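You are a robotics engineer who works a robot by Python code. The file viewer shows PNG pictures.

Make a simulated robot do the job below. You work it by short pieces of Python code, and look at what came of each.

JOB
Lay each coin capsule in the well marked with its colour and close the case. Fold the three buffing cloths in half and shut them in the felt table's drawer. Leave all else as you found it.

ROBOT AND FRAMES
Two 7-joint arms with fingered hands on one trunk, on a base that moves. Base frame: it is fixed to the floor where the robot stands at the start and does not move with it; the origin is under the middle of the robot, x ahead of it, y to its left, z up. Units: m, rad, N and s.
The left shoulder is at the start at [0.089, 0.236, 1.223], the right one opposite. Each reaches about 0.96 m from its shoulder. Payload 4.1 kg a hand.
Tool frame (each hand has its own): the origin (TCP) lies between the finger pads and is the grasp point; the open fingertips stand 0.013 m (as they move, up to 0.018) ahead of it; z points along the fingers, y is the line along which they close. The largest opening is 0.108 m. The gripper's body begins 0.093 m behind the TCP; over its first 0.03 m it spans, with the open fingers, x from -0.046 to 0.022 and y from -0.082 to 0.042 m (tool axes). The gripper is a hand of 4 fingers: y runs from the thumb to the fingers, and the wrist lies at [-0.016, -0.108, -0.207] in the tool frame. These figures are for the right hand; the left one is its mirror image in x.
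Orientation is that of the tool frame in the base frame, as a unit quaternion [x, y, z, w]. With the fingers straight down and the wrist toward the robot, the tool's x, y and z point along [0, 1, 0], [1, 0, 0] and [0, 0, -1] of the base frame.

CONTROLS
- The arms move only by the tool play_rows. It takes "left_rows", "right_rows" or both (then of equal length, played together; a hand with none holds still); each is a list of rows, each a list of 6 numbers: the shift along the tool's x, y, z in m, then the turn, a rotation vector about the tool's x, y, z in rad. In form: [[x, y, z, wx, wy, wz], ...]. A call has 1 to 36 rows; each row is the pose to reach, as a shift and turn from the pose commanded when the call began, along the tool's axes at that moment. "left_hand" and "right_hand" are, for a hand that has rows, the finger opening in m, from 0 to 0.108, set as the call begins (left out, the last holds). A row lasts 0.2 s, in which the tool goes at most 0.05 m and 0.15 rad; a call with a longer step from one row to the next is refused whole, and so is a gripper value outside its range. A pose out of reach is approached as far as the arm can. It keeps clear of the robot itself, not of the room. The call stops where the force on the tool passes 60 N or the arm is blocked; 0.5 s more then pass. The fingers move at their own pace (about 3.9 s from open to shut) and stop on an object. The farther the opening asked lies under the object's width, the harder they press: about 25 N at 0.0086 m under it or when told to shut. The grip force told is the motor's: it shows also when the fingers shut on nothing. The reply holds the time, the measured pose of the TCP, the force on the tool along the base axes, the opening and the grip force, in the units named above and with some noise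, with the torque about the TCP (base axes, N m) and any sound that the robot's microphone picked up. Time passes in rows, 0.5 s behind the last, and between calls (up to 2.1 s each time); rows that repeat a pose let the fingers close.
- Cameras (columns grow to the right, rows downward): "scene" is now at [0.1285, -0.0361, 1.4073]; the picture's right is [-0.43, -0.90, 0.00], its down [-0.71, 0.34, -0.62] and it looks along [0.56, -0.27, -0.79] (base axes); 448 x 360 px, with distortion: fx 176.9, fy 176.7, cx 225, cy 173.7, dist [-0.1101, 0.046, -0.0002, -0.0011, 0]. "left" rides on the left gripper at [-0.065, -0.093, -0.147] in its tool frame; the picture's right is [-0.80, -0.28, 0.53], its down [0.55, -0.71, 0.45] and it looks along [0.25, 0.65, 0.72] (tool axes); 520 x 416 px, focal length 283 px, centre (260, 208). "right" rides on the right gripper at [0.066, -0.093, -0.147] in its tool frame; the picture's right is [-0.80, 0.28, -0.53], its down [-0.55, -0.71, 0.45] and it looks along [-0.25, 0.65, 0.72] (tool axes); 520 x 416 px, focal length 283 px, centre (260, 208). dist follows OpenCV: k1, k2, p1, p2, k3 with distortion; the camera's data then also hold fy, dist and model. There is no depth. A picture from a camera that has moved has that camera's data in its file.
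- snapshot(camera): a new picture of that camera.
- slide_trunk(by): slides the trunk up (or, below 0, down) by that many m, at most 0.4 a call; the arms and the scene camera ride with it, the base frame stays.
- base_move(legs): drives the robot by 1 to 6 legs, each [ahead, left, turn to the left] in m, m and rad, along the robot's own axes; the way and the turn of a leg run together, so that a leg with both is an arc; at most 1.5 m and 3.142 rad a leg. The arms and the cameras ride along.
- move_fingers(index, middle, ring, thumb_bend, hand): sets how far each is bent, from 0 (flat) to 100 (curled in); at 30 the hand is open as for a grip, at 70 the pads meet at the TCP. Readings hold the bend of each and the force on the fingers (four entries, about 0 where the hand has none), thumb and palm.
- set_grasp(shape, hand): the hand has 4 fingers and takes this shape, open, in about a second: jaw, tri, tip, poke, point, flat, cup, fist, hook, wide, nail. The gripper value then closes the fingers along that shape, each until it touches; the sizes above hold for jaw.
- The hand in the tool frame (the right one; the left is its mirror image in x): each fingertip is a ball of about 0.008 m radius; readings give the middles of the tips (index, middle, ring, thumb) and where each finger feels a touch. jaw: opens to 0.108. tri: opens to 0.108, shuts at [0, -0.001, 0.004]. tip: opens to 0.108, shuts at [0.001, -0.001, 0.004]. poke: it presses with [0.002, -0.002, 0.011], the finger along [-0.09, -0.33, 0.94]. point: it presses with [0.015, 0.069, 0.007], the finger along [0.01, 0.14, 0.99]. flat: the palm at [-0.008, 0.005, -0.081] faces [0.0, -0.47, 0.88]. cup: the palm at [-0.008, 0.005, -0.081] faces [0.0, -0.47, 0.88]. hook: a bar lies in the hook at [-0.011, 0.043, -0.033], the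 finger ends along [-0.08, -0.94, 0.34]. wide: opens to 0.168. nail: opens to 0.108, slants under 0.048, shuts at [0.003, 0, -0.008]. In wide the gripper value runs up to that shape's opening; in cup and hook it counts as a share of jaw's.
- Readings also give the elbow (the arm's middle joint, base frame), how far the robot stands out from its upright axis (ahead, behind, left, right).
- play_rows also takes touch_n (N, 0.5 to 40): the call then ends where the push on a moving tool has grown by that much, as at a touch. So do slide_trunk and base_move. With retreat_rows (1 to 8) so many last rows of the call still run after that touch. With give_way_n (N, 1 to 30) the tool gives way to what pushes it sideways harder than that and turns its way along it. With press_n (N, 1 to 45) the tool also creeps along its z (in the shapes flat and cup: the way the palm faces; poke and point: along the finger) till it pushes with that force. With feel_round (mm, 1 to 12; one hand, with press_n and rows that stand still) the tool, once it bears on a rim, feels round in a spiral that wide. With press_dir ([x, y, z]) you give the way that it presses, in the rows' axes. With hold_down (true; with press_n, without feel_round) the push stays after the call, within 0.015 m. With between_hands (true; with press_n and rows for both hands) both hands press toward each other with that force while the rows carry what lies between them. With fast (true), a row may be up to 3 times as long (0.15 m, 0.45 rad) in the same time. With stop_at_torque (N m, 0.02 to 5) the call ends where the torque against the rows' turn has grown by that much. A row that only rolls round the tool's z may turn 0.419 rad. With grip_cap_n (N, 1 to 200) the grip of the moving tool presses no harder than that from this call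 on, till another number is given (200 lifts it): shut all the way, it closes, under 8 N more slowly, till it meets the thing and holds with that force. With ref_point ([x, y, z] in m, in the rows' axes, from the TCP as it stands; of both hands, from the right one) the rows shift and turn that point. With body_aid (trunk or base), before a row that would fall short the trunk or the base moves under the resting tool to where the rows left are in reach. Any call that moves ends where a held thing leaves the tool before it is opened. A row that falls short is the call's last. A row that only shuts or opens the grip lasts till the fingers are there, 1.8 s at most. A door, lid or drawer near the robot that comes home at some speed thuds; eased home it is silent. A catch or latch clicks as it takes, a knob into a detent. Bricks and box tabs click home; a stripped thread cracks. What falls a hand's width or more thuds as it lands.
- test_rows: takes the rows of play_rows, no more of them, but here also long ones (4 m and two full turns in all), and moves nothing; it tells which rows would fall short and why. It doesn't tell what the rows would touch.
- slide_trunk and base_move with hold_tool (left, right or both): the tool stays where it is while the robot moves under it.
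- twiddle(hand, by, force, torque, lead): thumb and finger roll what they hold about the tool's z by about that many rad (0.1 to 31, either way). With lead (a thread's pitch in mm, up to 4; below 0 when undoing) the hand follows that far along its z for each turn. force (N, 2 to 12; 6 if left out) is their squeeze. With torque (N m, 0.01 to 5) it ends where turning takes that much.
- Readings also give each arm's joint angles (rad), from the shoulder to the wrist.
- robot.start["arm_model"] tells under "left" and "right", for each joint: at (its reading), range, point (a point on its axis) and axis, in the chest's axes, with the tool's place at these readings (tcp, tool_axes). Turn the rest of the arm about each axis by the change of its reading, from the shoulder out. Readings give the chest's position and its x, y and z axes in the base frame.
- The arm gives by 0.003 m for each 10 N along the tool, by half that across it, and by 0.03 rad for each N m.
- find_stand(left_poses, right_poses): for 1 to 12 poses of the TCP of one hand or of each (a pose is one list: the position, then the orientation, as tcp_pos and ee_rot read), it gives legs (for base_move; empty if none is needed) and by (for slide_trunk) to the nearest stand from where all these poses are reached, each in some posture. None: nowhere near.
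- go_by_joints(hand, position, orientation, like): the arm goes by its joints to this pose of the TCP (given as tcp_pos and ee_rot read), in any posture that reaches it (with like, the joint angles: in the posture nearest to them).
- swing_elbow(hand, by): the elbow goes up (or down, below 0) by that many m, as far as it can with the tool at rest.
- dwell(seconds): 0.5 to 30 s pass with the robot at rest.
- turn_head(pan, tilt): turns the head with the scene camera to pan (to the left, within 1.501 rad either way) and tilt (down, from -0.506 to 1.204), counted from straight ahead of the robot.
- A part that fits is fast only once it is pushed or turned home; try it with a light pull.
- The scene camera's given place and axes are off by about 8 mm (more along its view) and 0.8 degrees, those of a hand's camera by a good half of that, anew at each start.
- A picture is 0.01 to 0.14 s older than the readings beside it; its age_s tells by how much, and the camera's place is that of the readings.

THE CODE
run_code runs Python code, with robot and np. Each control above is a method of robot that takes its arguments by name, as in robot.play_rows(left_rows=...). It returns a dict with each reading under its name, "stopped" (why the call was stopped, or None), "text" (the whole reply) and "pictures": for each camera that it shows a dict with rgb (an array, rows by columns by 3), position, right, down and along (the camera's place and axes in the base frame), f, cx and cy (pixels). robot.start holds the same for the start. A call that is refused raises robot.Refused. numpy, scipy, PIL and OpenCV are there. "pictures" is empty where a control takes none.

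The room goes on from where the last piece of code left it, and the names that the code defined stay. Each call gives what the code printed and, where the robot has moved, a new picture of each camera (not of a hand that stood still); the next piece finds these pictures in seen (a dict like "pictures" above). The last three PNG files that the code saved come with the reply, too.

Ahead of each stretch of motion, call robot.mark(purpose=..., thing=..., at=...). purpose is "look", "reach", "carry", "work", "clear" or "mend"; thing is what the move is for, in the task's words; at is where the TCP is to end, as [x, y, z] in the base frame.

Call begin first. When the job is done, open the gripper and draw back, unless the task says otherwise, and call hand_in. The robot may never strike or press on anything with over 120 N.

Request:
begin()

```text
The code runs in /workdir/runs/start0.
time: 0.0
left_tcp_pos: [0.5523, -0.001, 0.9132]
left_ee_rot: [0.707, 0.707, 0.0, -0.001]
left_contact_force: [0.0, 0.0, 0.0]
left_moment: [0.0, 0.0, 0.0]
left_finger_gap: 0.1076
left_grasp_force: 0.0
left_shape: jaw
left_bend: [30.0, 30.0, 30.0, 30.0]
left_finger forces: [0.0, 0.0, 0.1, 0.0, 0.0, 0.0]
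left_fingertips: [[-0.009, 0.0609, 0.0042], [0.0105, 0.0624, 0.0041], [0.0283, 0.0619, 0.0002], [0.0066, -0.0611, 0.0022]]
left_joint angles: [1.11, 0.576, -1.354, 2.168, 0.534, -1.709, 1.731]
left_elbow: [0.43, 0.355, 1.091]
right_tcp_pos: [0.4266, -0.3632, 0.8609]
right_ee_rot: [0.708, 0.706, -0.001, -0.001]
right_contact_force: [0.0, 0.0, 0.0]
right_moment: [0.0, 0.0, 0.0]
right_finger_gap: 0.1078
right_grasp_force: 0.0
right_shape: jaw
right_bend: [30.0, 30.0, 30.0, 30.0]
right_finger forces: [0.0, 0.0, 0.0, 0.0, 0.0, 0.0]
right_fingertips: [[0.009, 0.0608, 0.0048], [-0.01, 0.0617, 0.0037], [-0.0282, 0.062, -0.0001], [-0.0066, -0.0613, 0.0016]]
right_joint angles: [0.122, -0.126, 0.417, 2.463, 0.093, -1.918, -0.358]
right_elbow: [0.145, -0.202, 0.836]
trunk travel left (down, up): [-0.718, 0.222]
robot x, y, heading: [0.0024, -0.0005, -0.004]
stands out: [0.63, 0.29, 0.42, 0.42]
chest position: [0.0039, -0.0004, 1.2115]
chest axes: [[1.0, 0.0, -0.0033], [0.0, 1.0, 0.0003], [0.0033, -0.0003, 1.0]]
head pan, tilt: [-0.45, 0.901]
at 0 s; pictures: scene, right, left
```

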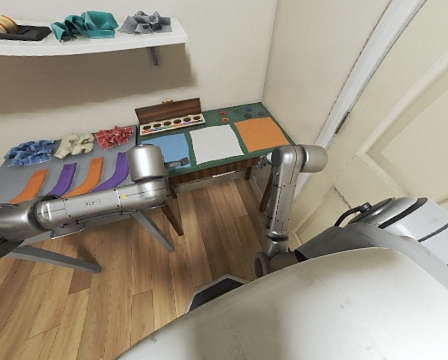

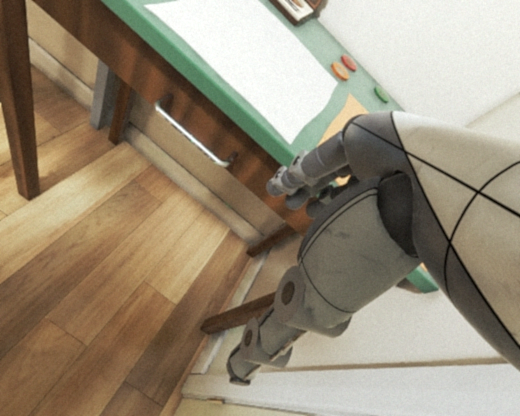

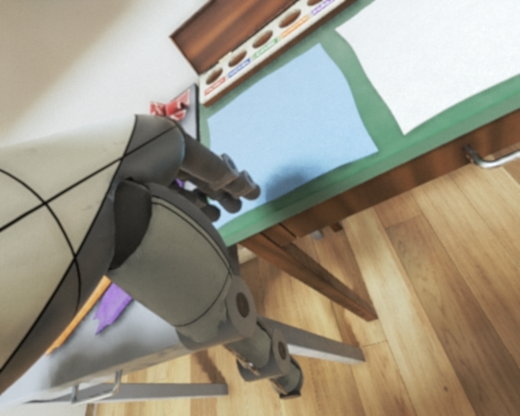

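```python
import os, json, cv2
from PIL import Image
print(os.listdir('.'))
st=robot.start
print([k for k in st.keys()])
for c,p in st['pictures'].items():
    print(c,{k:v for k,v in p.items() if k!='rgb'})
print(st['arm_model'])
def save(p,name,box=None,s=3):
    im=p['rgb'] if isinstance(p,dict) else p
    im=Image.fromarray(np.asarray(im).astype(np.uint8))
    if box: im=im.crop(box)
    im=im.resize((int(im.width*s),int(im.height*s)),Image.BICUBIC)
    im.save(name)
save(st['pictures']['scene'],'a.png',(110,80,320,220),6)
save(st['pictures']['left'],'b.png',None,2)
save(st['pictures']['right'],'c.png',None,2)
```

```text
['now.json', '.link', '.new', '.mark', '.shown', 'printed.txt', 'pics']
['stopped', 'text', 'time', 'left_tcp_pos', 'left_ee_rot', 'left_contact_force', 'left_moment', 'left_finger_gap', 'left_grasp_force', 'left_shape', 'left_bend', 'left_finger forces', 'left_fingertips', 'left_joint angles', 'left_elbow', 'right_tcp_pos', 'right_ee_rot', 'right_contact_force', 'right_moment', 'right_finger_gap', 'right_grasp_force', 'right_shape', 'right_bend', 'right_finger forces', 'right_fingertips', 'right_joint angles', 'right_elbow', 'trunk travel left (down, up)', 'robot x, y, heading', 'stands out', 'chest position', 'chest axes', 'head pan, tilt', 'pictures', 'arm_model']
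scene {'position': array([ 0.1285, -0.0361,  1.4073]), 'right': array([-0.4348, -0.9005,  0.0011]), 'down': array([-0.7075,  0.3408, -0.619 ]), 'along': array([ 0.5571, -0.27  , -0.7854]), 'f': 176.9, 'cx': 225.0, 'cy': 173.7, 'fy': 176.7, 'dist': array([-0.1101,  0.046 , -0.0002, -0.0011,  0.    ]), 'model': 'radial', 'age_s': 0.027}
right {'position': array([ 0.3343, -0.2974,  1.0083]), 'right': array([ 0.2817, -0.7978,  0.5329]), 'down': array([-0.707 , -0.5481, -0.4469]), 'along': array([ 0.6487, -0.2509, -0.7186]), 'f': 283.2, 'cx': 260.0, 'cy': 208.0, 'age_s': 0.056}
left {'position': array([ 0.4611, -0.0659,  1.0608]), 'right': array([-0.2841, -0.7974, -0.5323]), 'down': array([-0.705 ,  0.55  , -0.4477]), 'along': array([ 0.6498,  0.2481, -0.7185]), 'f': 283.2, 'cx': 260.0, 'cy': 208.0, 'age_s': 0.039}
{'left': {'at': [1.10968, 0.57613, -1.3549, 2.1684, 0.53372, -1.70798, 1.73084], 'range': [[-1.15192, 2.96706], [-0.40143, 2.56563], [-2.56563, 2.56563], [0.03491, 2.51327], [-2.86234, 2.86234], [-2.00713, 2.00713], [-3.00197, 3.00197]], 'point': [[0.066, 0.166, 0.0005], [0.0855, 0.2361, 0.012], [0.1846, 0.2805, -0.0254], [0.4263, 0.3552, -0.1192], [0.4327, 0.2457, -0.13], [0.437, 0.0157, -0.0881], [0.4703, 0.0157, -0.1319]], 'axis': [[0.001, -0.9554, -0.2952], [0.4421, -0.2644, 0.8571], [-0.8627, -0.3869, 0.3257], [-0.3793, 0.069, -0.9227], [0.2089, 0.9779, -0.0128], [-0.7851, 0.1599, -0.5983], [-0.6061, 0.0, 0.7954]], 'slides': [False, False, False, False, False, False, False], 'tcp': [0.5463, -0.0004, -0.2945], 'tool_axes': [[0.0004, 1.0, 0.0004], [1.0, -0.0004, 0.0054], [0.0054, 0.0003, -1.0]]}, 'right': {'at': [0.1227, -0.12479, 0.41731, 2.46179, 0.09338, -1.91829, -0.35849], 'range': [[-1.15192, 2.96706], [-0.40143, 2.56563], [-2.56563, 2.56563], [0.03491, 2.51327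], [-2.86234, 2.86234], [-2.00713, 2.00713], [-3.00197, 3.00197]], 'point': [[0.066, -0.1653, 0.0006], [0.0687, -0.2388, 0.0008], [0.0819, -0.2243, -0.1124], [0.1419, -0.2021, -0.3746], [0.2191, -0.2435, -0.3077], [0.3117, -0.3786, -0.1409], [0.345, -0.3787, -0.1846]], 'axis': [[-0.001, -0.9552, 0.2958], [-0.9921, -0.0362, -0.1201], [0.1147, 0.1262, -0.9853], [-0.3556, -0.9209, -0.1594], [0.4939, -0.3299, 0.8045], [-0.2801, -0.9363, -0.212], [0.6058, -0.0011, -0.7956]], 'slides': [False, False, False, False, False, False, False], 'tcp': [0.421, -0.3626, -0.3473], 'tool_axes': [[0.0011, 1.0, -0.0005], [1.0, -0.0011, 0.005], [0.005, -0.0006, -1.0]]}}
at 0 s; pictures: a.png, b.png, c.png
```

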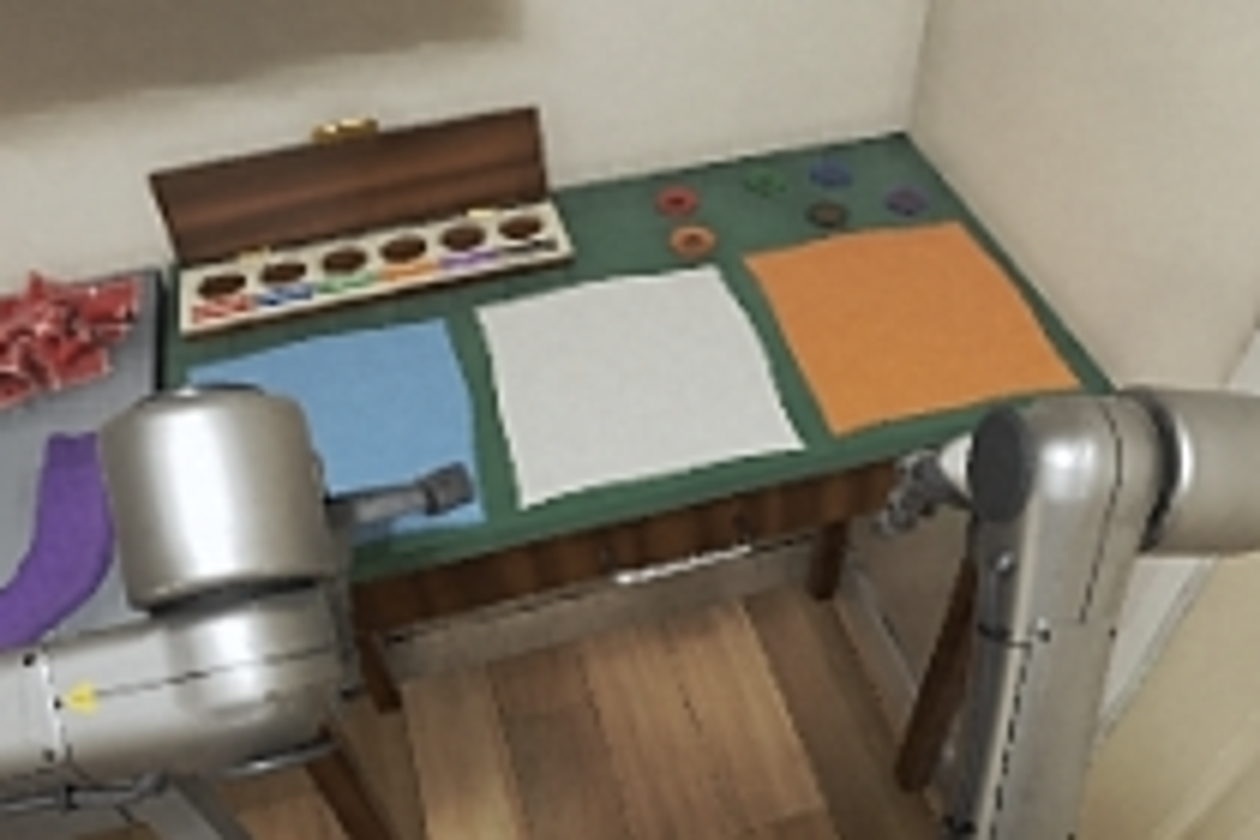

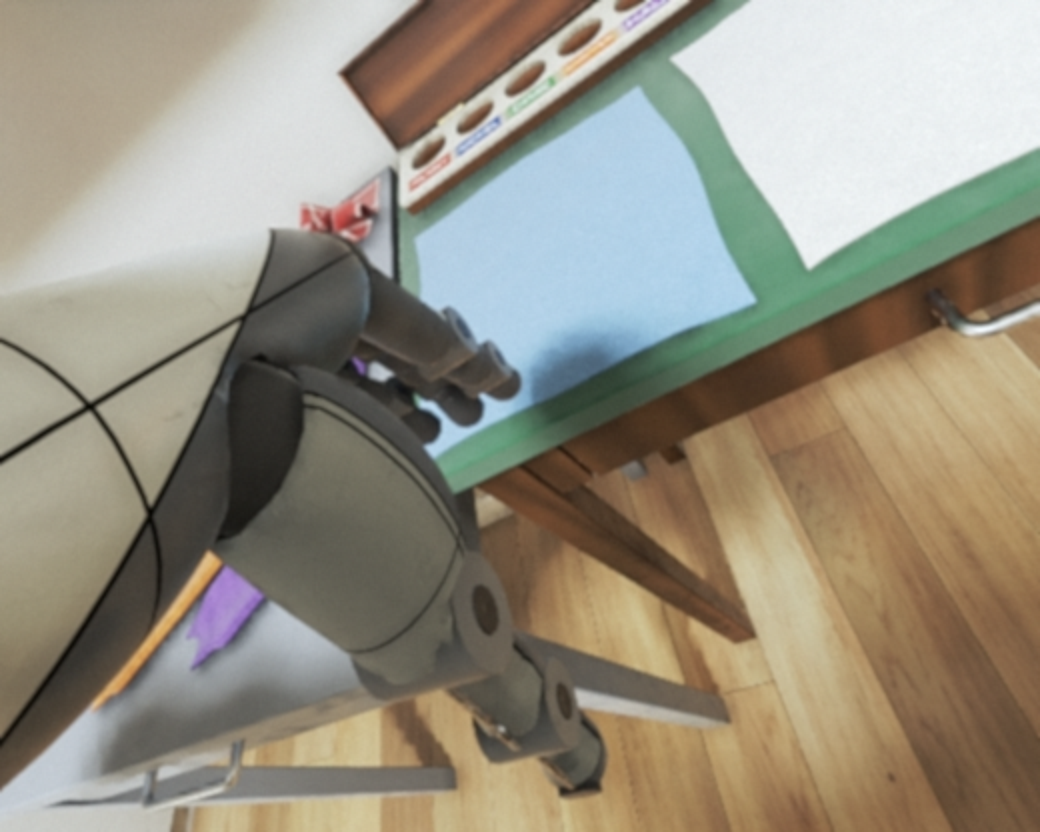

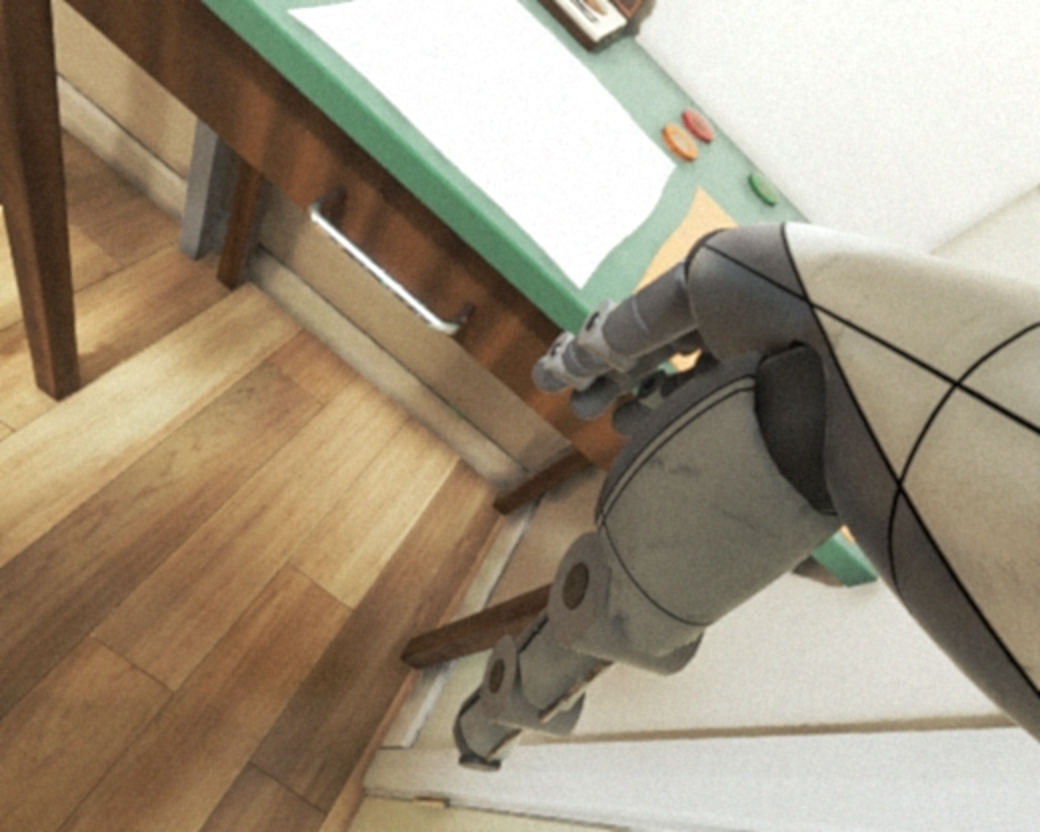

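```python
from scipy.spatial.transform import Rotation as R, Slerp
np.set_printoptions(precision=4,suppress=True,linewidth=160)
def ray(p,u,v):
    if 'dist' in p and p['dist'] is not None:
        K=np.array([[p['f'],0,p['cx']],[0,p.get('fy',p['f']),p['cy']],[0,0,1.]])
        xy=cv2.undistortPointsIter(np.array([[[u,v]]],float),K,np.array(p['dist'],float),None,None,(3,100,1e-9))[0,0]
    else:
        xy=[(u-p['cx'])/p['f'],(v-p['cy'])/p['f']]
    d=np.array(p['right'])*xy[0]+np.array(p['down'])*xy[1]+np.array(p['along'])
    return np.array(p['position']),d/np.linalg.norm(d)
def onz(p,u,v,z):
    o,d=ray(p,u,v); return o+d*(z-o[2])/d[2]
def proj(p,X):
    X=np.array(X,float)-p['position']
    x=X@p['right']/(X@p['along']); y=X@p['down']/(X@p['along'])
    if 'dist' in p and p['dist'] is not None:
        k1,k2,p1,p2,k3=p['dist']; r2=x*x+y*y; s=1+k1*r2+k2*r2*r2+k3*r2**3
        x,y=x*s+2*p1*x*y+p2*(r2+2*x*x), y*s+p1*(r2+2*y*y)+2*p2*x*y
    return np.array([p['cx']+p['f']*x,p['cy']+p.get('fy',p['f'])*y])
def tri(*obs):
    A=np.zeros((3,3));b=np.zeros(3);rs=[]
    for p,u,v in obs:
        o,d=ray(p,u,v);M=np.eye(3)-np.outer(d,d);A+=M;b+=M@o;rs.append((o,M))
    X=np.linalg.solve(A,b)
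    return X,np.array([np.linalg.norm(M@(X-o)) for o,M in rs])
S0,L0,R0=[st['pictures'][k] for k in('scene','left','right')]
def s6(u,v): return (S0,110+u/6-.5,80+v/6-.5)
def l2(u,v): return (L0,u/2-.5,v/2-.5)
def r2(u,v): return (R0,u/2-.5,v/2-.5)
print('white NL',tri(s6(522,508),l2(808,270),r2(288,11)))
print('white NR',tri(s6(806,448),r2(581,288)))
print('white FL',tri(s6(474,309),l2(670,58)))
print('white FR',tri(s6(716,265),r2(676,165)))
print('blue NR',tri(s6(486,520),l2(757,303)))
print('blue FR',tri(s6(443,318),l2(640,86)))
print('blue FL',tri(s6(187,370),l2(415,238)))
print('orange FL',tri(s6(744,258),r2(699,187)))
print('red',tri(s6(677,200),r2(698,125)))
print('orange',tri(s6(692,240),r2(680,141)))
print('green',tri(s6(765,184),r2(763,187)))
print('handle L',tri(s6(617,580),r2(314,212),l2(968,330)))
print('handle R',tri(s6(752,549),r2(450,330)))
print('handle L base',tri(r2(338,193),l2(936,297)))
print('lid TL',tri(s6(150,177),l2(340,73)))
print('case NL top',tri(s6(183,334),l2(405,206)))
print('well red',tri(s6(222,286),l2(428,150)))
print('well blue',tri(s6(283,272),l2(475,115)))
print('well green',tri(s6(344,260),l2(526,78)))
print('well or',tri(s6(403,248),l2(579,38)))
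```

```text
white NL (array([ 0.6554, -0.1502,  0.8151]), array([0.0024, 0.0002, 0.0026]))
white NR (array([ 0.6078, -0.3653,  0.8251]), array([0.0009, 0.0009]))
white FL (array([ 0.8692, -0.1876,  0.8328]), array([0.0023, 0.0023]))
white FR (array([ 0.8483, -0.4083,  0.8232]), array([0.0006, 0.0006]))
blue NR (array([ 0.6553, -0.1216,  0.8141]), array([0.0012, 0.0012]))
blue FR (array([ 0.8757, -0.1622,  0.8274]), array([0.0035, 0.0035]))
blue FL (array([0.94  , 0.0545, 0.8103]), array([0.0054, 0.0054]))
orange FL (array([ 0.8473, -0.4367,  0.8229]), array([0.0006, 0.0006]))
red (array([ 0.9557, -0.4196,  0.8264]), array([0.0007, 0.0007]))
orange (array([ 0.89  , -0.4043,  0.8258]), array([0.0009, 0.0009]))
green (array([ 0.9375, -0.5073,  0.8311]), array([0.001, 0.001]))
handle L (array([ 0.6248, -0.2088,  0.7318]), array([0.0038, 0.0033, 0.0005]))
handle R (array([ 0.6019, -0.3201,  0.7377]), array([0.0041, 0.0041]))
handle L base (array([ 0.6516, -0.2118,  0.7363]), array([0.0013, 0.0013]))
lid TL (array([1.0824, 0.0293, 0.9123]), array([0.0056, 0.0056]))
case NL top (array([0.9693, 0.0475, 0.8259]), array([0.0057, 0.0057]))
well red (array([1.0044, 0.0028, 0.8371]), array([0.0057, 0.0057]))
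well blue (array([ 0.9975, -0.051 ,  0.8368]), array([0.0049, 0.0049]))
well green (array([ 0.987 , -0.1049,  0.8372]), array([0.0043, 0.0043]))
well or (array([ 0.977 , -0.1573,  0.8383]), array([0.0038, 0.0038]))
at 0 s; pictures: none, as the robot has not moved
```

```python
def projN(p,X):
    X=X-p['position']; dz=X@p['along']
    x=X@p['right']/dz; y=X@p['down']/dz
    ok=(dz>0.01)
    if 'dist' in p and p['dist'] is not None:
        k1,k2,p1,p2,k3=p['dist']; r2_=x*x+y*y; s=1+k1*r2_+k2*r2_*r2_+k3*r2_**3
        x,y=x*s+2*p1*x*y+p2*(r2_+2*x*x), y*s+p1*(r2_+2*y*y)+2*p2*x*y
    u=p['cx']+p['f']*x; v=p['cy']+p.get('fy',p['f'])*y
    u=np.where(ok,u,-100);v=np.where(ok,v,-100)
    return u,v
def plan(p,z,x0,x1,y0,y1,res=0.001,name=None,grid=0.05,frame=None):
    xs=np.arange(x1,x0,-res); ys=np.arange(y1,y0,-res)
    XX,YY=np.meshgrid(xs,ys,indexing='ij')
    P=np.stack([XX,YY,np.full_like(XX,z)],-1)
    if frame is not None: P=frame(P)
    u,v=projN(p,P)
    im=cv2.remap(np.ascontiguousarray(p['rgb']).astype(np.uint8),u.astype(np.float32),v.astype(np.float32),cv2.INTER_CUBIC)
    if grid:
        ov=im.copy()
        for g in np.arange(np.ceil(x0/grid)*grid,x1,grid):
            r=int(round((x1-g)/res)); cv2.line(ov,(0,r),(im.shape[1],r),(255,255,0),1); cv2.putText(im,'%.2f'%g,(2,r-2),0,0.4,(255,0,0),1);cv2.putText(ov,'%.2f'%g,(2,r-2),0,0.4,(255,0,0),1)
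        for g in np.arange(np.ceil(y0/grid)*grid,y1,grid):
            c=int(round((y1-g)/res)); cv2.line(ov,(c,0),(c,im.shape[0]),(255,255,0),1); cv2.putText(im,'%.2f'%g,(c+2,12),0,0.4,(255,0,0),1);cv2.putText(ov,'%.2f'%g,(c+2,12),0,0.4,(255,0,0),1)
        im=cv2.addWeighted(im,0.7,ov,0.3,0)
    if name: Image.fromarray(im).save(name)
    return im
plan(S0,0.822,0.3,1.2,-0.95,0.35,0.001,'a.png',0.1)
plan(S0,0.0,-0.3,1.4,-1.3,1.0,0.002,'b.png',0.2)
save(S0,'c.png',None,3)
```

```text
at 0 s; pictures: a.png, b.png, c.png
```

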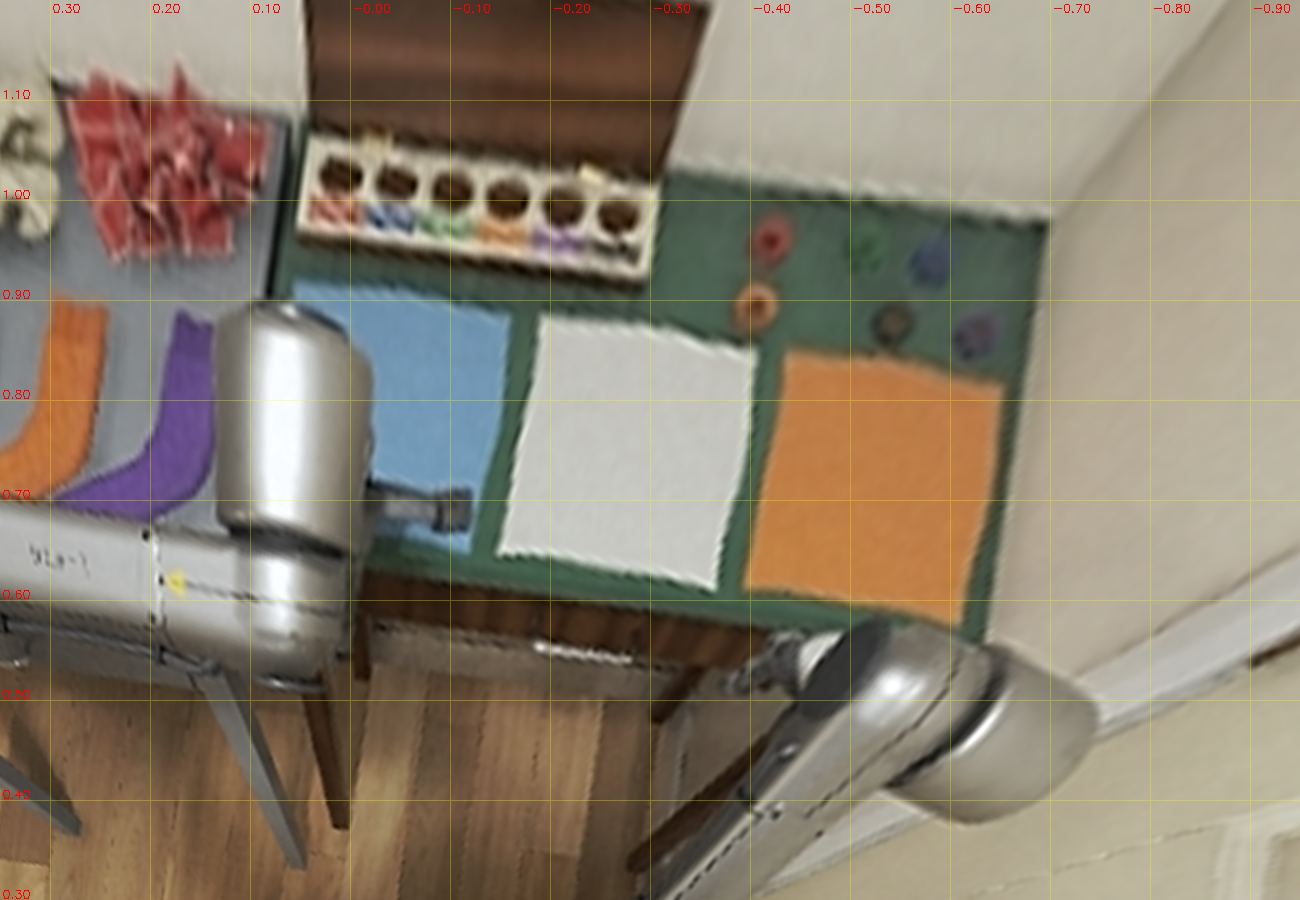

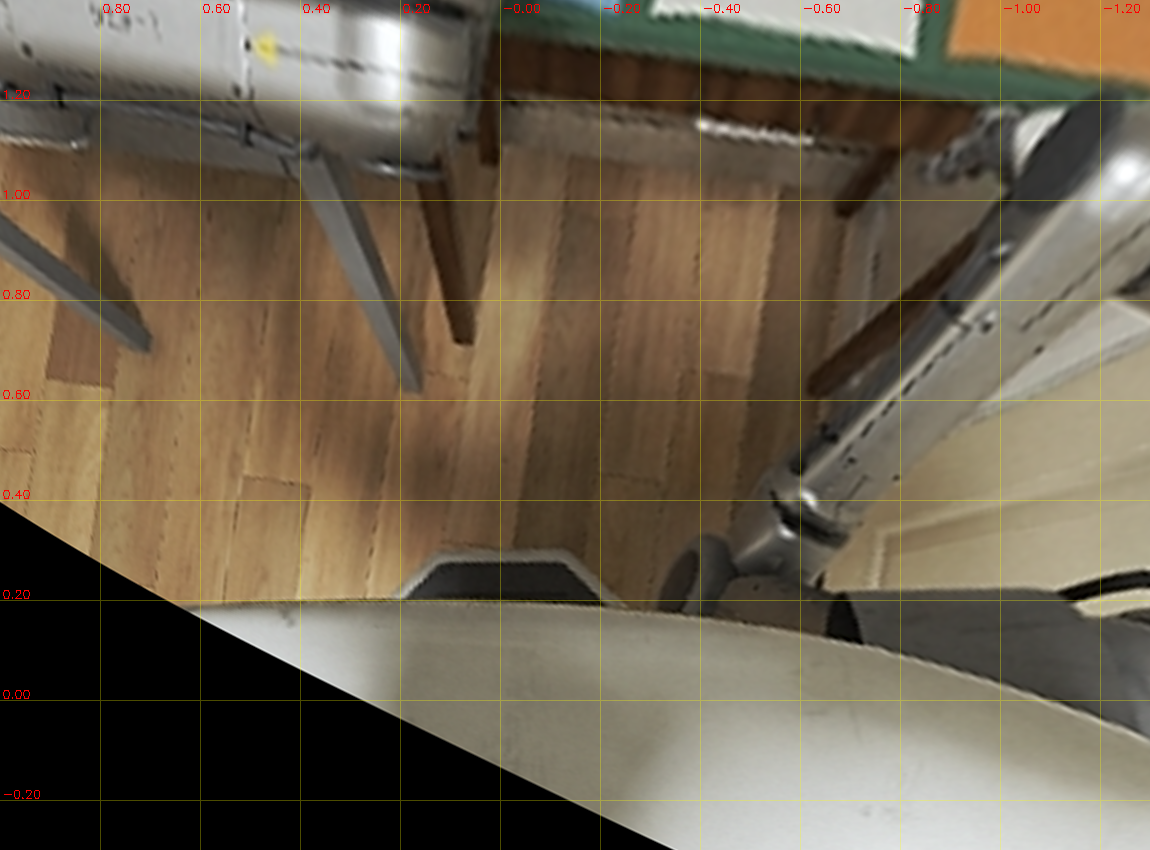

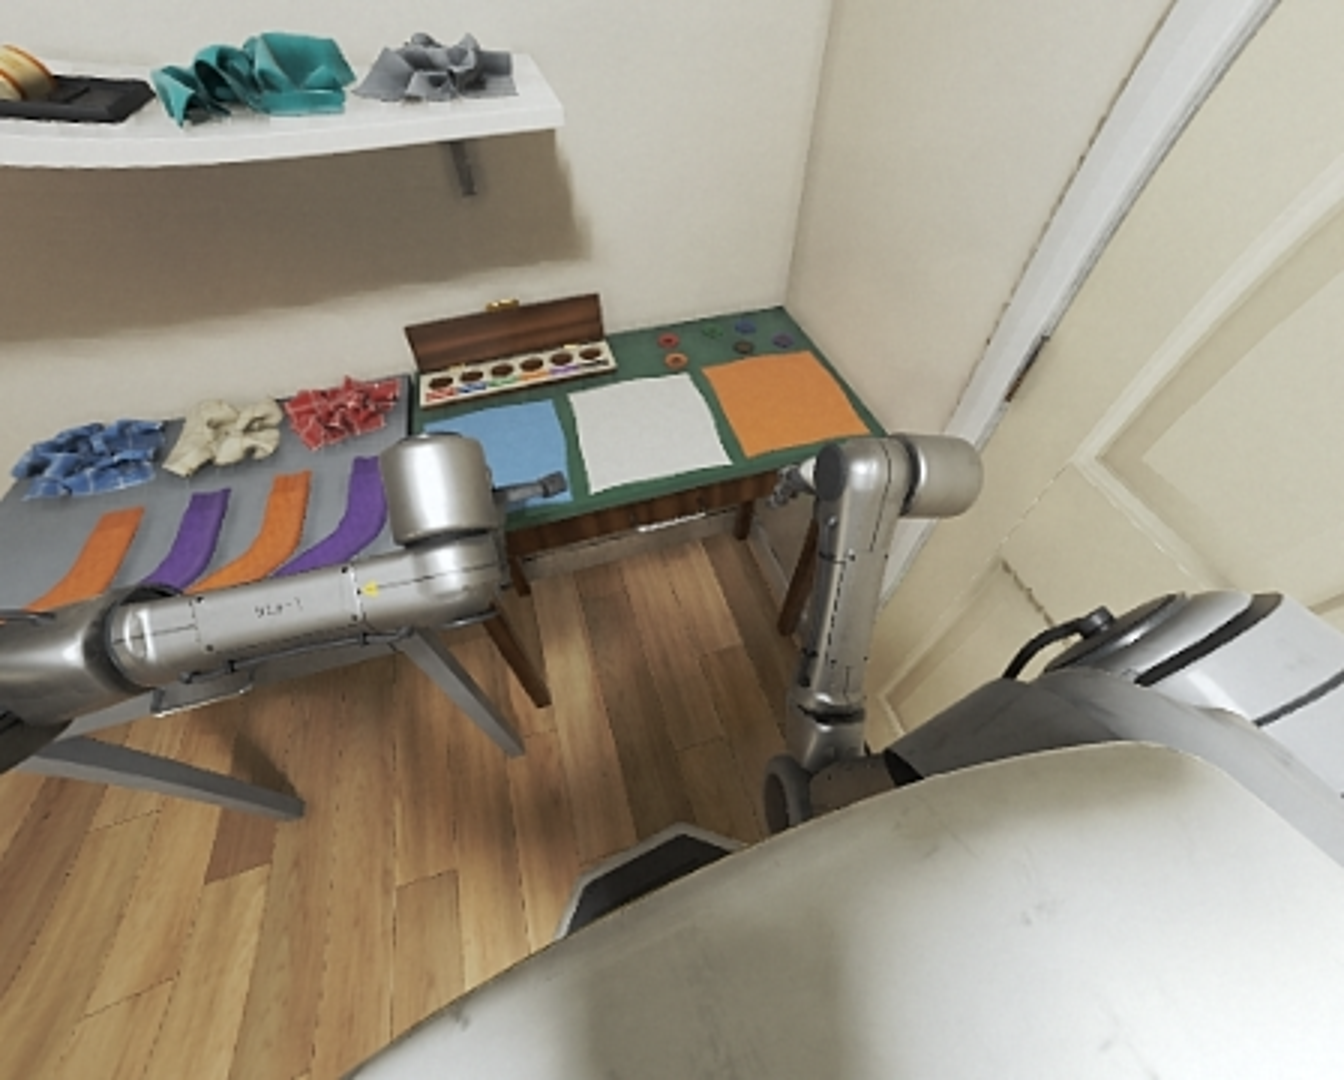

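```python
TH=np.radians(-8.3)
def setframe(th):
    global TH,U,V,RT
    TH=th;U=np.array([np.cos(th),np.sin(th),0]);V=np.array([-np.sin(th),np.cos(th),0]);RT=np.stack([U,V,[0,0,1]],1)
setframe(TH)
def W(p): return np.asarray(p,float)@RT.T
def T(p): return np.asarray(p,float)@RT
def onplane(p,u,v,n,c):
    o,d=ray(p,u,v); return o+d*(c-o@n)/(d@n)
for nm,(a,b) in dict(shelfBR=(528,55),brk=(470,193)).items():
    print(nm,T(onplane(S0,a/3,b/3,U,1.085)))
zs=T(onplane(S0,528/3,55/3,U,1.085))[2]
print('shelf FR',T(onz(S0,560/3,105/3,zs)), T(onz(S0,100/3,145/3,zs)))
print('door handle',T(onplane(S0,1100/3,620/3,V,-0.56)),T(onplane(S0,1010/3,675/3,V,-0.51)))
print('table BR',T(onz(S0,110+903/6,80+133/6,0.822)),'front',T(onz(S0,110+360/6,80+565/6,0.822)),T(onz(S0,110+930/6,80+440/6,0.822)))
AM=st['arm_model']
def fk(side,q,full=False):
    m=AM[side];Rm=np.eye(3);t=np.zeros(3);pts=[];axs=[]
    for i in range(7):
        p=Rm@np.array(m['point'][i])+t; a=Rm@np.array(m['axis'][i]); a/=np.linalg.norm(a)
        pts.append(p);axs.append(a)
        Ri=R.from_rotvec(a*(q[i]-m['at'][i])).as_matrix()
        Rm=Ri@Rm; t=Ri@(t-p)+p
    pos=Rm@np.array(m['tcp'])+t; Rt=Rm@np.array(m['tool_axes']).T
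    return (pos,Rt,np.array(pts),np.array(axs)) if full else (pos,Rt)
from scipy.optimize import least_squares
def ik(side,pos,Rt,q0,w=0.002):
    rg=np.array(AM[side]['range']); q0=np.clip(q0,rg[:,0]+.021,rg[:,1]-.021)
    def f(q):
        p,Rq=fk(side,q); return np.r_[p-pos,0.2*R.from_matrix(Rq@Rt.T).as_rotvec(),w*(q-q0)]
    s=least_squares(f,q0,bounds=(rg[:,0]+.02,rg[:,1]-.02))
    return s.x,np.linalg.norm(s.fun[:6])
def down(yaw,pitch=0,roll=0):
    # fingers down; yaw (deg, table frame) of the tool's y; pitch>0 tips the fingers toward tool y
    a=np.radians(yaw)+TH
    y=np.array([np.cos(a),np.sin(a),0]);z=np.array([0,0,-1.]);x=np.cross(y,z)
    return np.stack([x,y,z],1)@R.from_rotvec([-np.radians(pitch),0,0]).as_matrix()@R.from_rotvec([0,np.radians(roll),0]).as_matrix()
p,Rq,pts,axs=fk('right',st['right_joint angles'],True);print(pts, np.linalg.norm(pts[3]-pts[1]),np.linalg.norm(pts[5]-pts[3]))
def pose(p,Rm): return list(map(float,p))+list(map(float,R.from_matrix(Rm).as_quat()))
for yaw in (0,30,60,90):
    ps=[pose(W([1.0,0.155,0.85]),down(yaw)),pose(W([1.0,-0.12,0.85]),down(yaw)),pose(W([0.946,-0.493,0.83]),down(-20)),pose(W([1.014,-0.438,0.83]),down(0))]
    r=robot.find_stand(right_poses=ps); print(yaw,r.get('text') if isinstance(r,dict) else r)
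```

```text
shelfBR [ 1.085  -0.1044  1.2657]
brk [1.085  0.0199 1.1024]
shelf FR [ 0.8015 -0.1028  1.2657] [0.7757 0.2938 1.2657]
door handle [ 0.2381 -0.56    0.8905] [ 0.2397 -0.51    0.7656]
table BR [ 1.0601 -0.5481  0.822 ] front [0.6397 0.067  0.822 ] [ 0.632  -0.3712  0.822 ]
[[ 0.066  -0.1653  0.0006]
 [ 0.0687 -0.2388  0.0008]
 [ 0.0818 -0.2242 -0.1124]
 [ 0.1416 -0.2016 -0.3746]
 [ 0.2188 -0.2431 -0.3077]
 [ 0.3113 -0.3783 -0.1409]
 [ 0.3446 -0.3784 -0.1846]] 0.3842268733093894 0.3385238881685451
0 legs: [[0.3, 0.0, 0.0], [0.0, 0.0, 0.262]]
by: 0.0
30 legs: [[0.3, 0.0, 0.0]]
by: -0.1
60 legs: [[0.3, 0.0, 0.0], [0.0, 0.0, 0.262]]
by: 0.0
90 legs: [[0.375, -0.075, 0.0], [0.0, 0.0, 0.262]]
by: 0.0
at 0 s; pictures: scene
```

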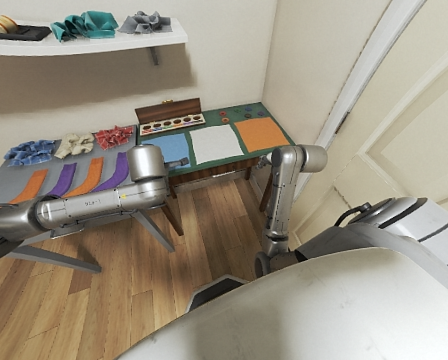

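```python
from scipy.interpolate import CubicSpline, PchipInterpolator
last=dict(st)
def upd(r,show=True):
    global last
    for k,v in r.items(): last[k]=v
    if show: rep()
    return r
def rep(sides=('left','right')):
    print('t',last['time'],'stopped:',last.get('stopped'))
    for s in sides:
        p,Rm=cur(s); y=T(Rm[:,1])
        print(' ',s,'T',T(p),'yaw %.1f'%np.degrees(np.arctan2(y[1],y[0])),'z',T(Rm[:,2]).round(3),'F',T(last[s+'_contact_force']).round(1),'gap',last[s+'_finger_gap'],'grip',last[s+'_grasp_force'],'elbowT',T(last[s+'_elbow']).round(3),'q',np.round(last[s+'_joint angles'],2))
def cur(s): return np.array(last[s+'_tcp_pos'],float),R.from_quat(last[s+'_ee_rot']).as_matrix()
def curve(s,wps,start=None,n=400):
    p0,R0_=start if start is not None else cur(s)
    P=[p0]+[np.array(w[0],float) for w in wps]; Rs=[R0_]
    for w in wps: Rs.append(Rs[-1] if w[1] is None else w[1])
    P=np.array(P); rv=np.array([R.from_matrix(R0_.T@x).as_rotvec() for x in Rs])
    d=np.maximum(np.maximum(np.linalg.norm(np.diff(P,axis=0),axis=1),np.linalg.norm(np.diff(rv,axis=0),axis=1)/3),1e-5)
    t=np.r_[0,np.cumsum(d)]; tt=np.linspace(0,t[-1],n)
    Y=PchipInterpolator(t,np.c_[(P-p0)@R0_,rv])(tt)
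    c=np.r_[0,np.cumsum(np.maximum(np.linalg.norm(np.diff(Y[:,:3],axis=0),axis=1),np.linalg.norm(np.diff(Y[:,3:],axis=0),axis=1)/3)+1e-9)]
    return Y,c
def mkrows(s,wps,step=0.04,N=None,start=None,ease=True):
    Y,c=curve(s,wps,start)
    if N is None: N=nrows(c[-1],step,ease)
    k=np.arange(N)+0.5
    w=np.minimum(1,np.minimum(k/1.5+0.1,(N-k)/2.0+0.05)) if ease else np.ones(N)
    f=np.cumsum(w)/w.sum()*c[-1]
    return np.stack([np.interp(f,c,Y[:,i]) for i in range(6)],1).round(5).tolist()
def nrows(L,step,ease=True): return int(np.ceil(L/step+(1.6 if ease else 0)))
def go(left=None,right=None,step=0.04,hold=0,test=False,ease=True,show=True,N=None,**kw):
    a={}
    if N is None: N=max(nrows(curve(s,w)[1][-1],step,ease) for s,w in(('left',left),('right',right)) if w)
    for s,w in(('left',left),('right',right)):
        if w:
            rows=mkrows(s,w,N=N,ease=ease); a[s+'_rows']=rows+[rows[-1]]*hold
    if test:
        r=robot.test_rows(**a); print(N,'rows;',r['text'][:700]); return r
    return upd(robot.play_rows(**a,**kw),show)
def mark(purpose,thing,atT): robot.mark(purpose=purpose,thing=thing,at=[float(x) for x in W(atT)])
DRV=np.array([0.28,-0.04,0])
Lw=[(W([0.82,0.30,0.94])-DRV,down(-40))]
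Rw=[(W([0.89,-0.30,0.92])-DRV,down(5))]
go(left=Lw,right=Rw,test=True)
for s,w in(('left',Lw),('right',Rw)):
    q,e=ik(s,w[0][0]-np.array(last['chest position']),w[0][1],np.array(last[s+'_joint angles']));print(q,e,T(fk(s,q,True)[2][3]+last['chest position']+DRV))
```

```text
9 rows; every row is in reach
left fingertips at the last pose, as now bent (base frame): [[0.608, 0.167, 0.937], [0.622, 0.179, 0.937], [0.636, 0.191, 0.941], [0.538, 0.269, 0.939]]
right fingertips at the last pose, as now bent (base frame): [[0.618, -0.379, 0.917], [0.618, -0.398, 0.917], [0.617, -0.416, 0.921], [0.495, -0.388, 0.919]]
[ 1.0093  1.3029 -1.2185  2.2015  1.1399 -0.7545  0.4106] 9.321968374991956e-05 [0.4881 0.5997 1.2042]
[ 0.4509  0.0333  0.4158  2.1307  0.0318 -1.9227 -0.2224] 1.1492833355656547e-05 [ 0.585  -0.2072  0.8802]
at 0 s; pictures: scene
```

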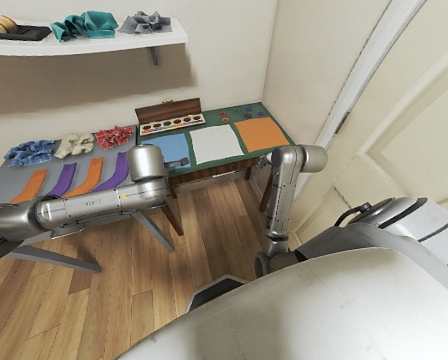

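```python
mark('reach','coin capsules',[0.89,-0.30,0.92])
r=go(left=Lw,right=Rw,right_hand=0.062)
P1=r['pictures']
r=upd(robot.base_move(legs=[[0.28,-0.04,0.0]]))
print(r['text'])
```

```text
t 3.0 stopped: None
  left T [0.5357 0.2994 0.9403] yaw -39.8 z [ 0.004 -0.007 -1.   ] F [ 3.1  0.8 -0.4] gap 0.1076 grip 0.1 elbowT [0.206 0.6   1.228] q [ 1.11  1.34 -1.36  2.22  1.11 -0.67  0.47]
  right T [ 0.6059 -0.3002  0.9207] yaw 5.4 z [-0.003 -0.    -1.   ] F [ 0.3 -1.3  0.9] gap 0.0616 grip 0.0 elbowT [ 0.276 -0.294  0.873] q [ 0.33  0.25  0.23  2.18  0.24 -1.89  0.06]
t 5.7 stopped: None
  left T [0.8164 0.3008 0.9397] yaw -39.8 z [ 0.003 -0.001 -1.   ] F [-0.3  0.1  0.3] gap 0.1076 grip 0.0 elbowT [0.486 0.599 1.228] q [ 1.11  1.34 -1.36  2.22  1.1  -0.68  0.47]
  right T [ 0.8874 -0.2988  0.9204] yaw 5.4 z [-0.003 -0.    -1.   ] F [ 0.7 -1.2  1.3] gap 0.0616 grip 0.1 elbowT [ 0.557 -0.293  0.873] q [ 0.34  0.25  0.23  2.18  0.24 -1.89  0.06]
time: 5.7
left_tcp_pos: [0.8513, 0.1798, 0.9397]
left_ee_rot: [0.934, 0.358, 0.001, 0.001]
left_contact_force: [-0.3, 0.1, 0.3]
left_moment: [-0.18, -0.06, 0.18]
left_finger_gap: 0.1076
left_grasp_force: 0.0
left_shape: jaw
left_bend: [30.0, 30.0, 30.0, 30.0]
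left_finger forces: [0.0, 0.0, 0.0, 0.1, 0.0, 0.0]
left_fingertips: [[-0.009, 0.0609, 0.0042], [0.0105, 0.0624, 0.0041], [0.0283, 0.0619, 0.0002], [0.0066, -0.0611, 0.0022]]
left_joint angles: [1.114, 1.339, -1.358, 2.222, 1.103, -0.682, 0.473]
left_elbow: [0.567, 0.523, 1.228]
right_tcp_pos: [0.835, -0.4238, 0.9204]
right_ee_rot: [0.725, 0.689, -0.001, -0.001]
right_contact_force: [0.5, -1.3, 1.3]
right_moment: [0.12, 0.22, 0.1]
right_finger_gap: 0.0616
right_grasp_force: 0.1
right_shape: jaw
right_bend: [47.0, 47.0, 47.0, 47.0]
right_finger forces: [0.1, 0.0, 0.0, 0.1, 0.0, 0.0]
right_fingertips: [[0.0093, 0.0384, 0.005], [-0.0099, 0.0386, 0.0034], [-0.027, 0.0387, 0.0002], [-0.0039, -0.0388, 0.0028]]
right_joint angles: [0.335, 0.248, 0.234, 2.18, 0.243, -1.892, 0.058]
right_elbow: [0.509, -0.37, 0.873]
trunk travel left (down, up): [-0.718, 0.222]
robot x, y, heading: [0.2731, -0.0395, 0.004]
stands out: [0.65, 0.29, 0.64, 0.43]
chest position: [0.2823, -0.0395, 1.2113]
chest axes: [[1.0, 0.0012, -0.0043], [-0.0012, 1.0, -0.0003], [0.0043, 0.0003, 1.0]]
head pan, tilt: [-0.45, 0.901]
at 6 s; pictures: scene, right, left
```

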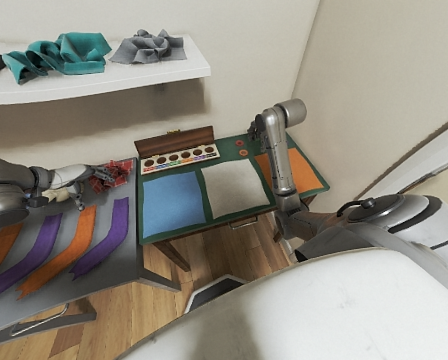

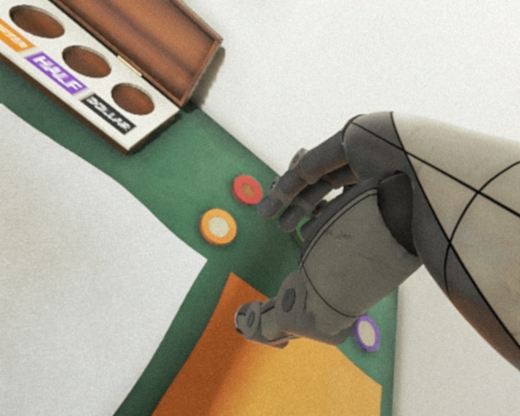

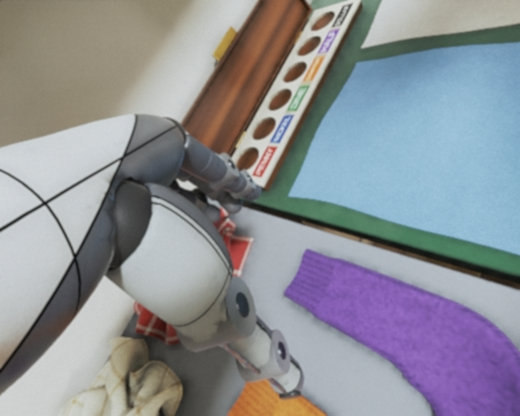

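```python
P2=dict(seen)
def avg(cam,n=6):
    ps=[robot.snapshot(camera=cam) for i in range(n)]
    ps=[(p['pictures'][cam] if 'pictures' in p else p) for p in ps]
    o=dict(ps[-1]); o['rgb']=np.mean([p['rgb'].astype(float) for p in ps],0)
    for k in('position','right','down','along'): o[k]=np.mean([p[k] for p in ps],0)
    return o
R2=avg('right');L2=avg('left');S2=avg('scene')
print(R2['position'],P2['right']['position'])
save(R2,'a.png',(0,0,420,380),3)
save(L2,'b.png',(200,0,420,220),5)
save(S2,'c.png',(110,90,350,260),5)
```

```text
[ 0.7463 -0.3537  1.0682] [ 0.7463 -0.3537  1.0682]
at 6 s; pictures: a.png, b.png, c.png
```

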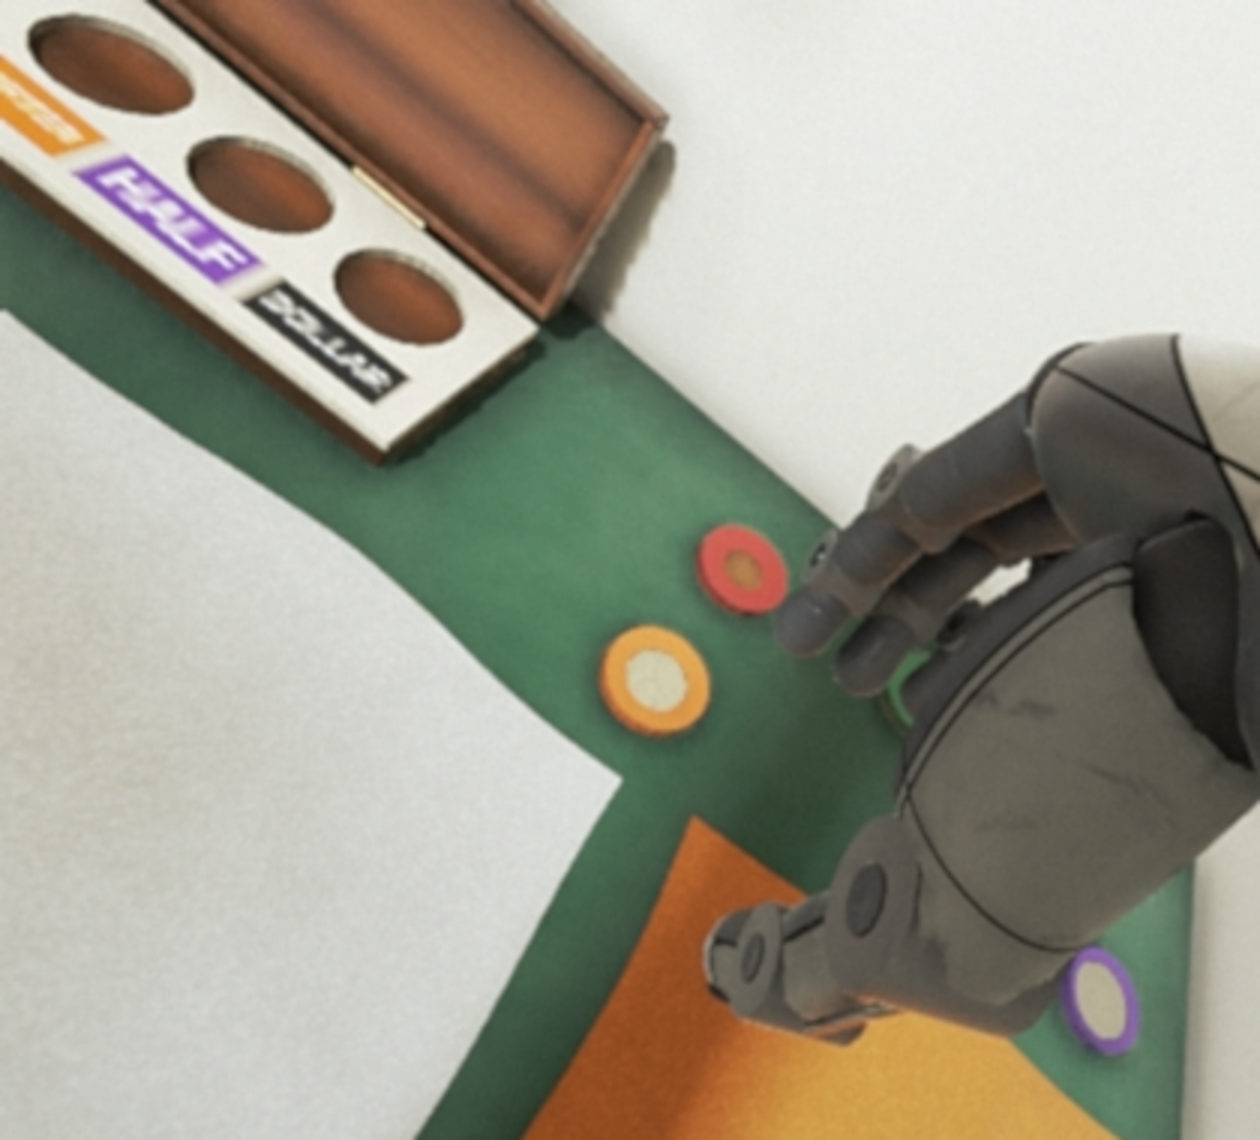

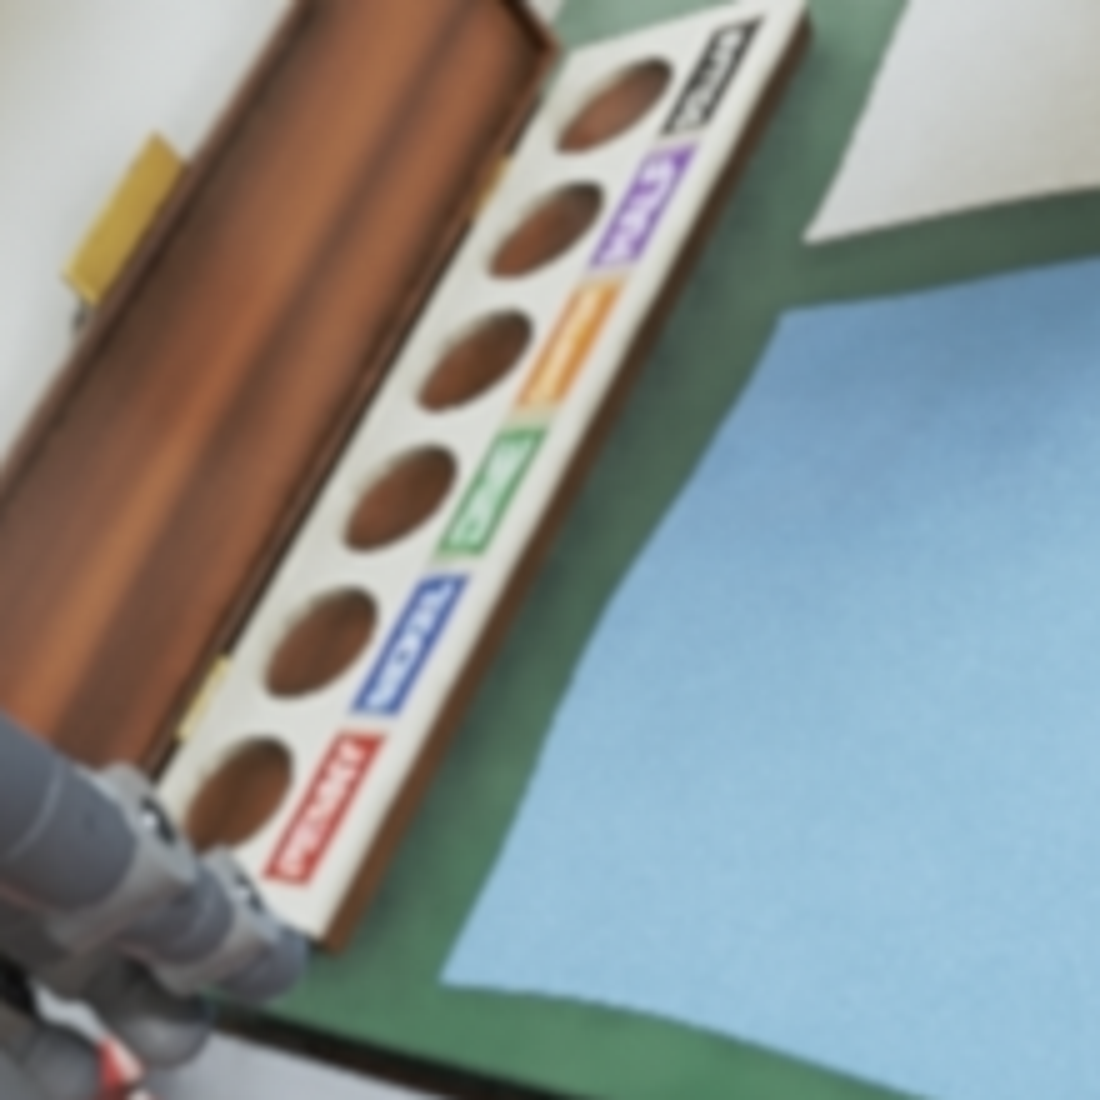

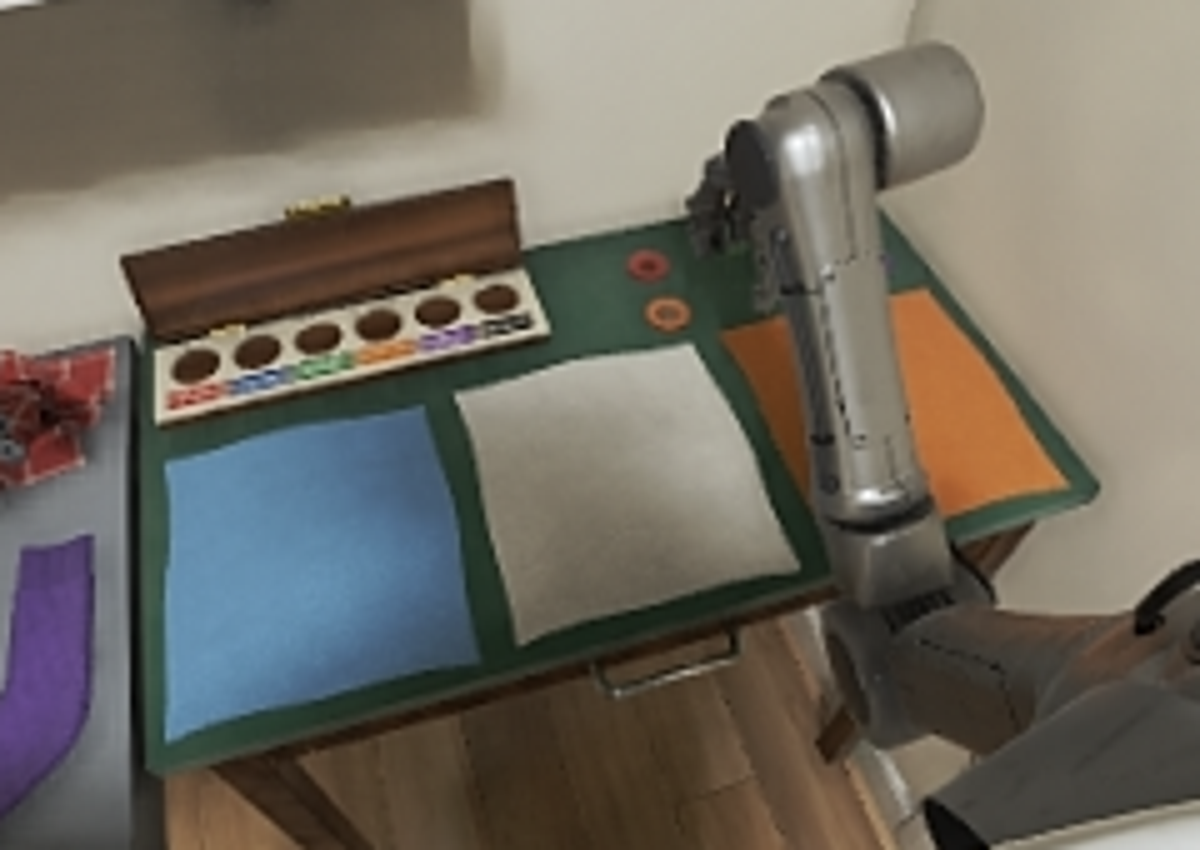

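```python
save(P1['right'],'a.png',(0,0,420,380),3)
save(P1['left'],'b.png',(200,0,520,320),4)
save(P1['scene'],'c.png',(110,80,320,220),6)
print(P1['right'].get('age_s'),P1['left'].get('age_s'))
```

```text
Traceback (most recent call last):
  File "code8", line 1, in <module>
    save(P1['right'],'a.png',(0,0,420,380),3)
         ~~^^^^^^^^^
KeyError: 'right'
at 6 s; pictures: none, as the robot has not moved
```

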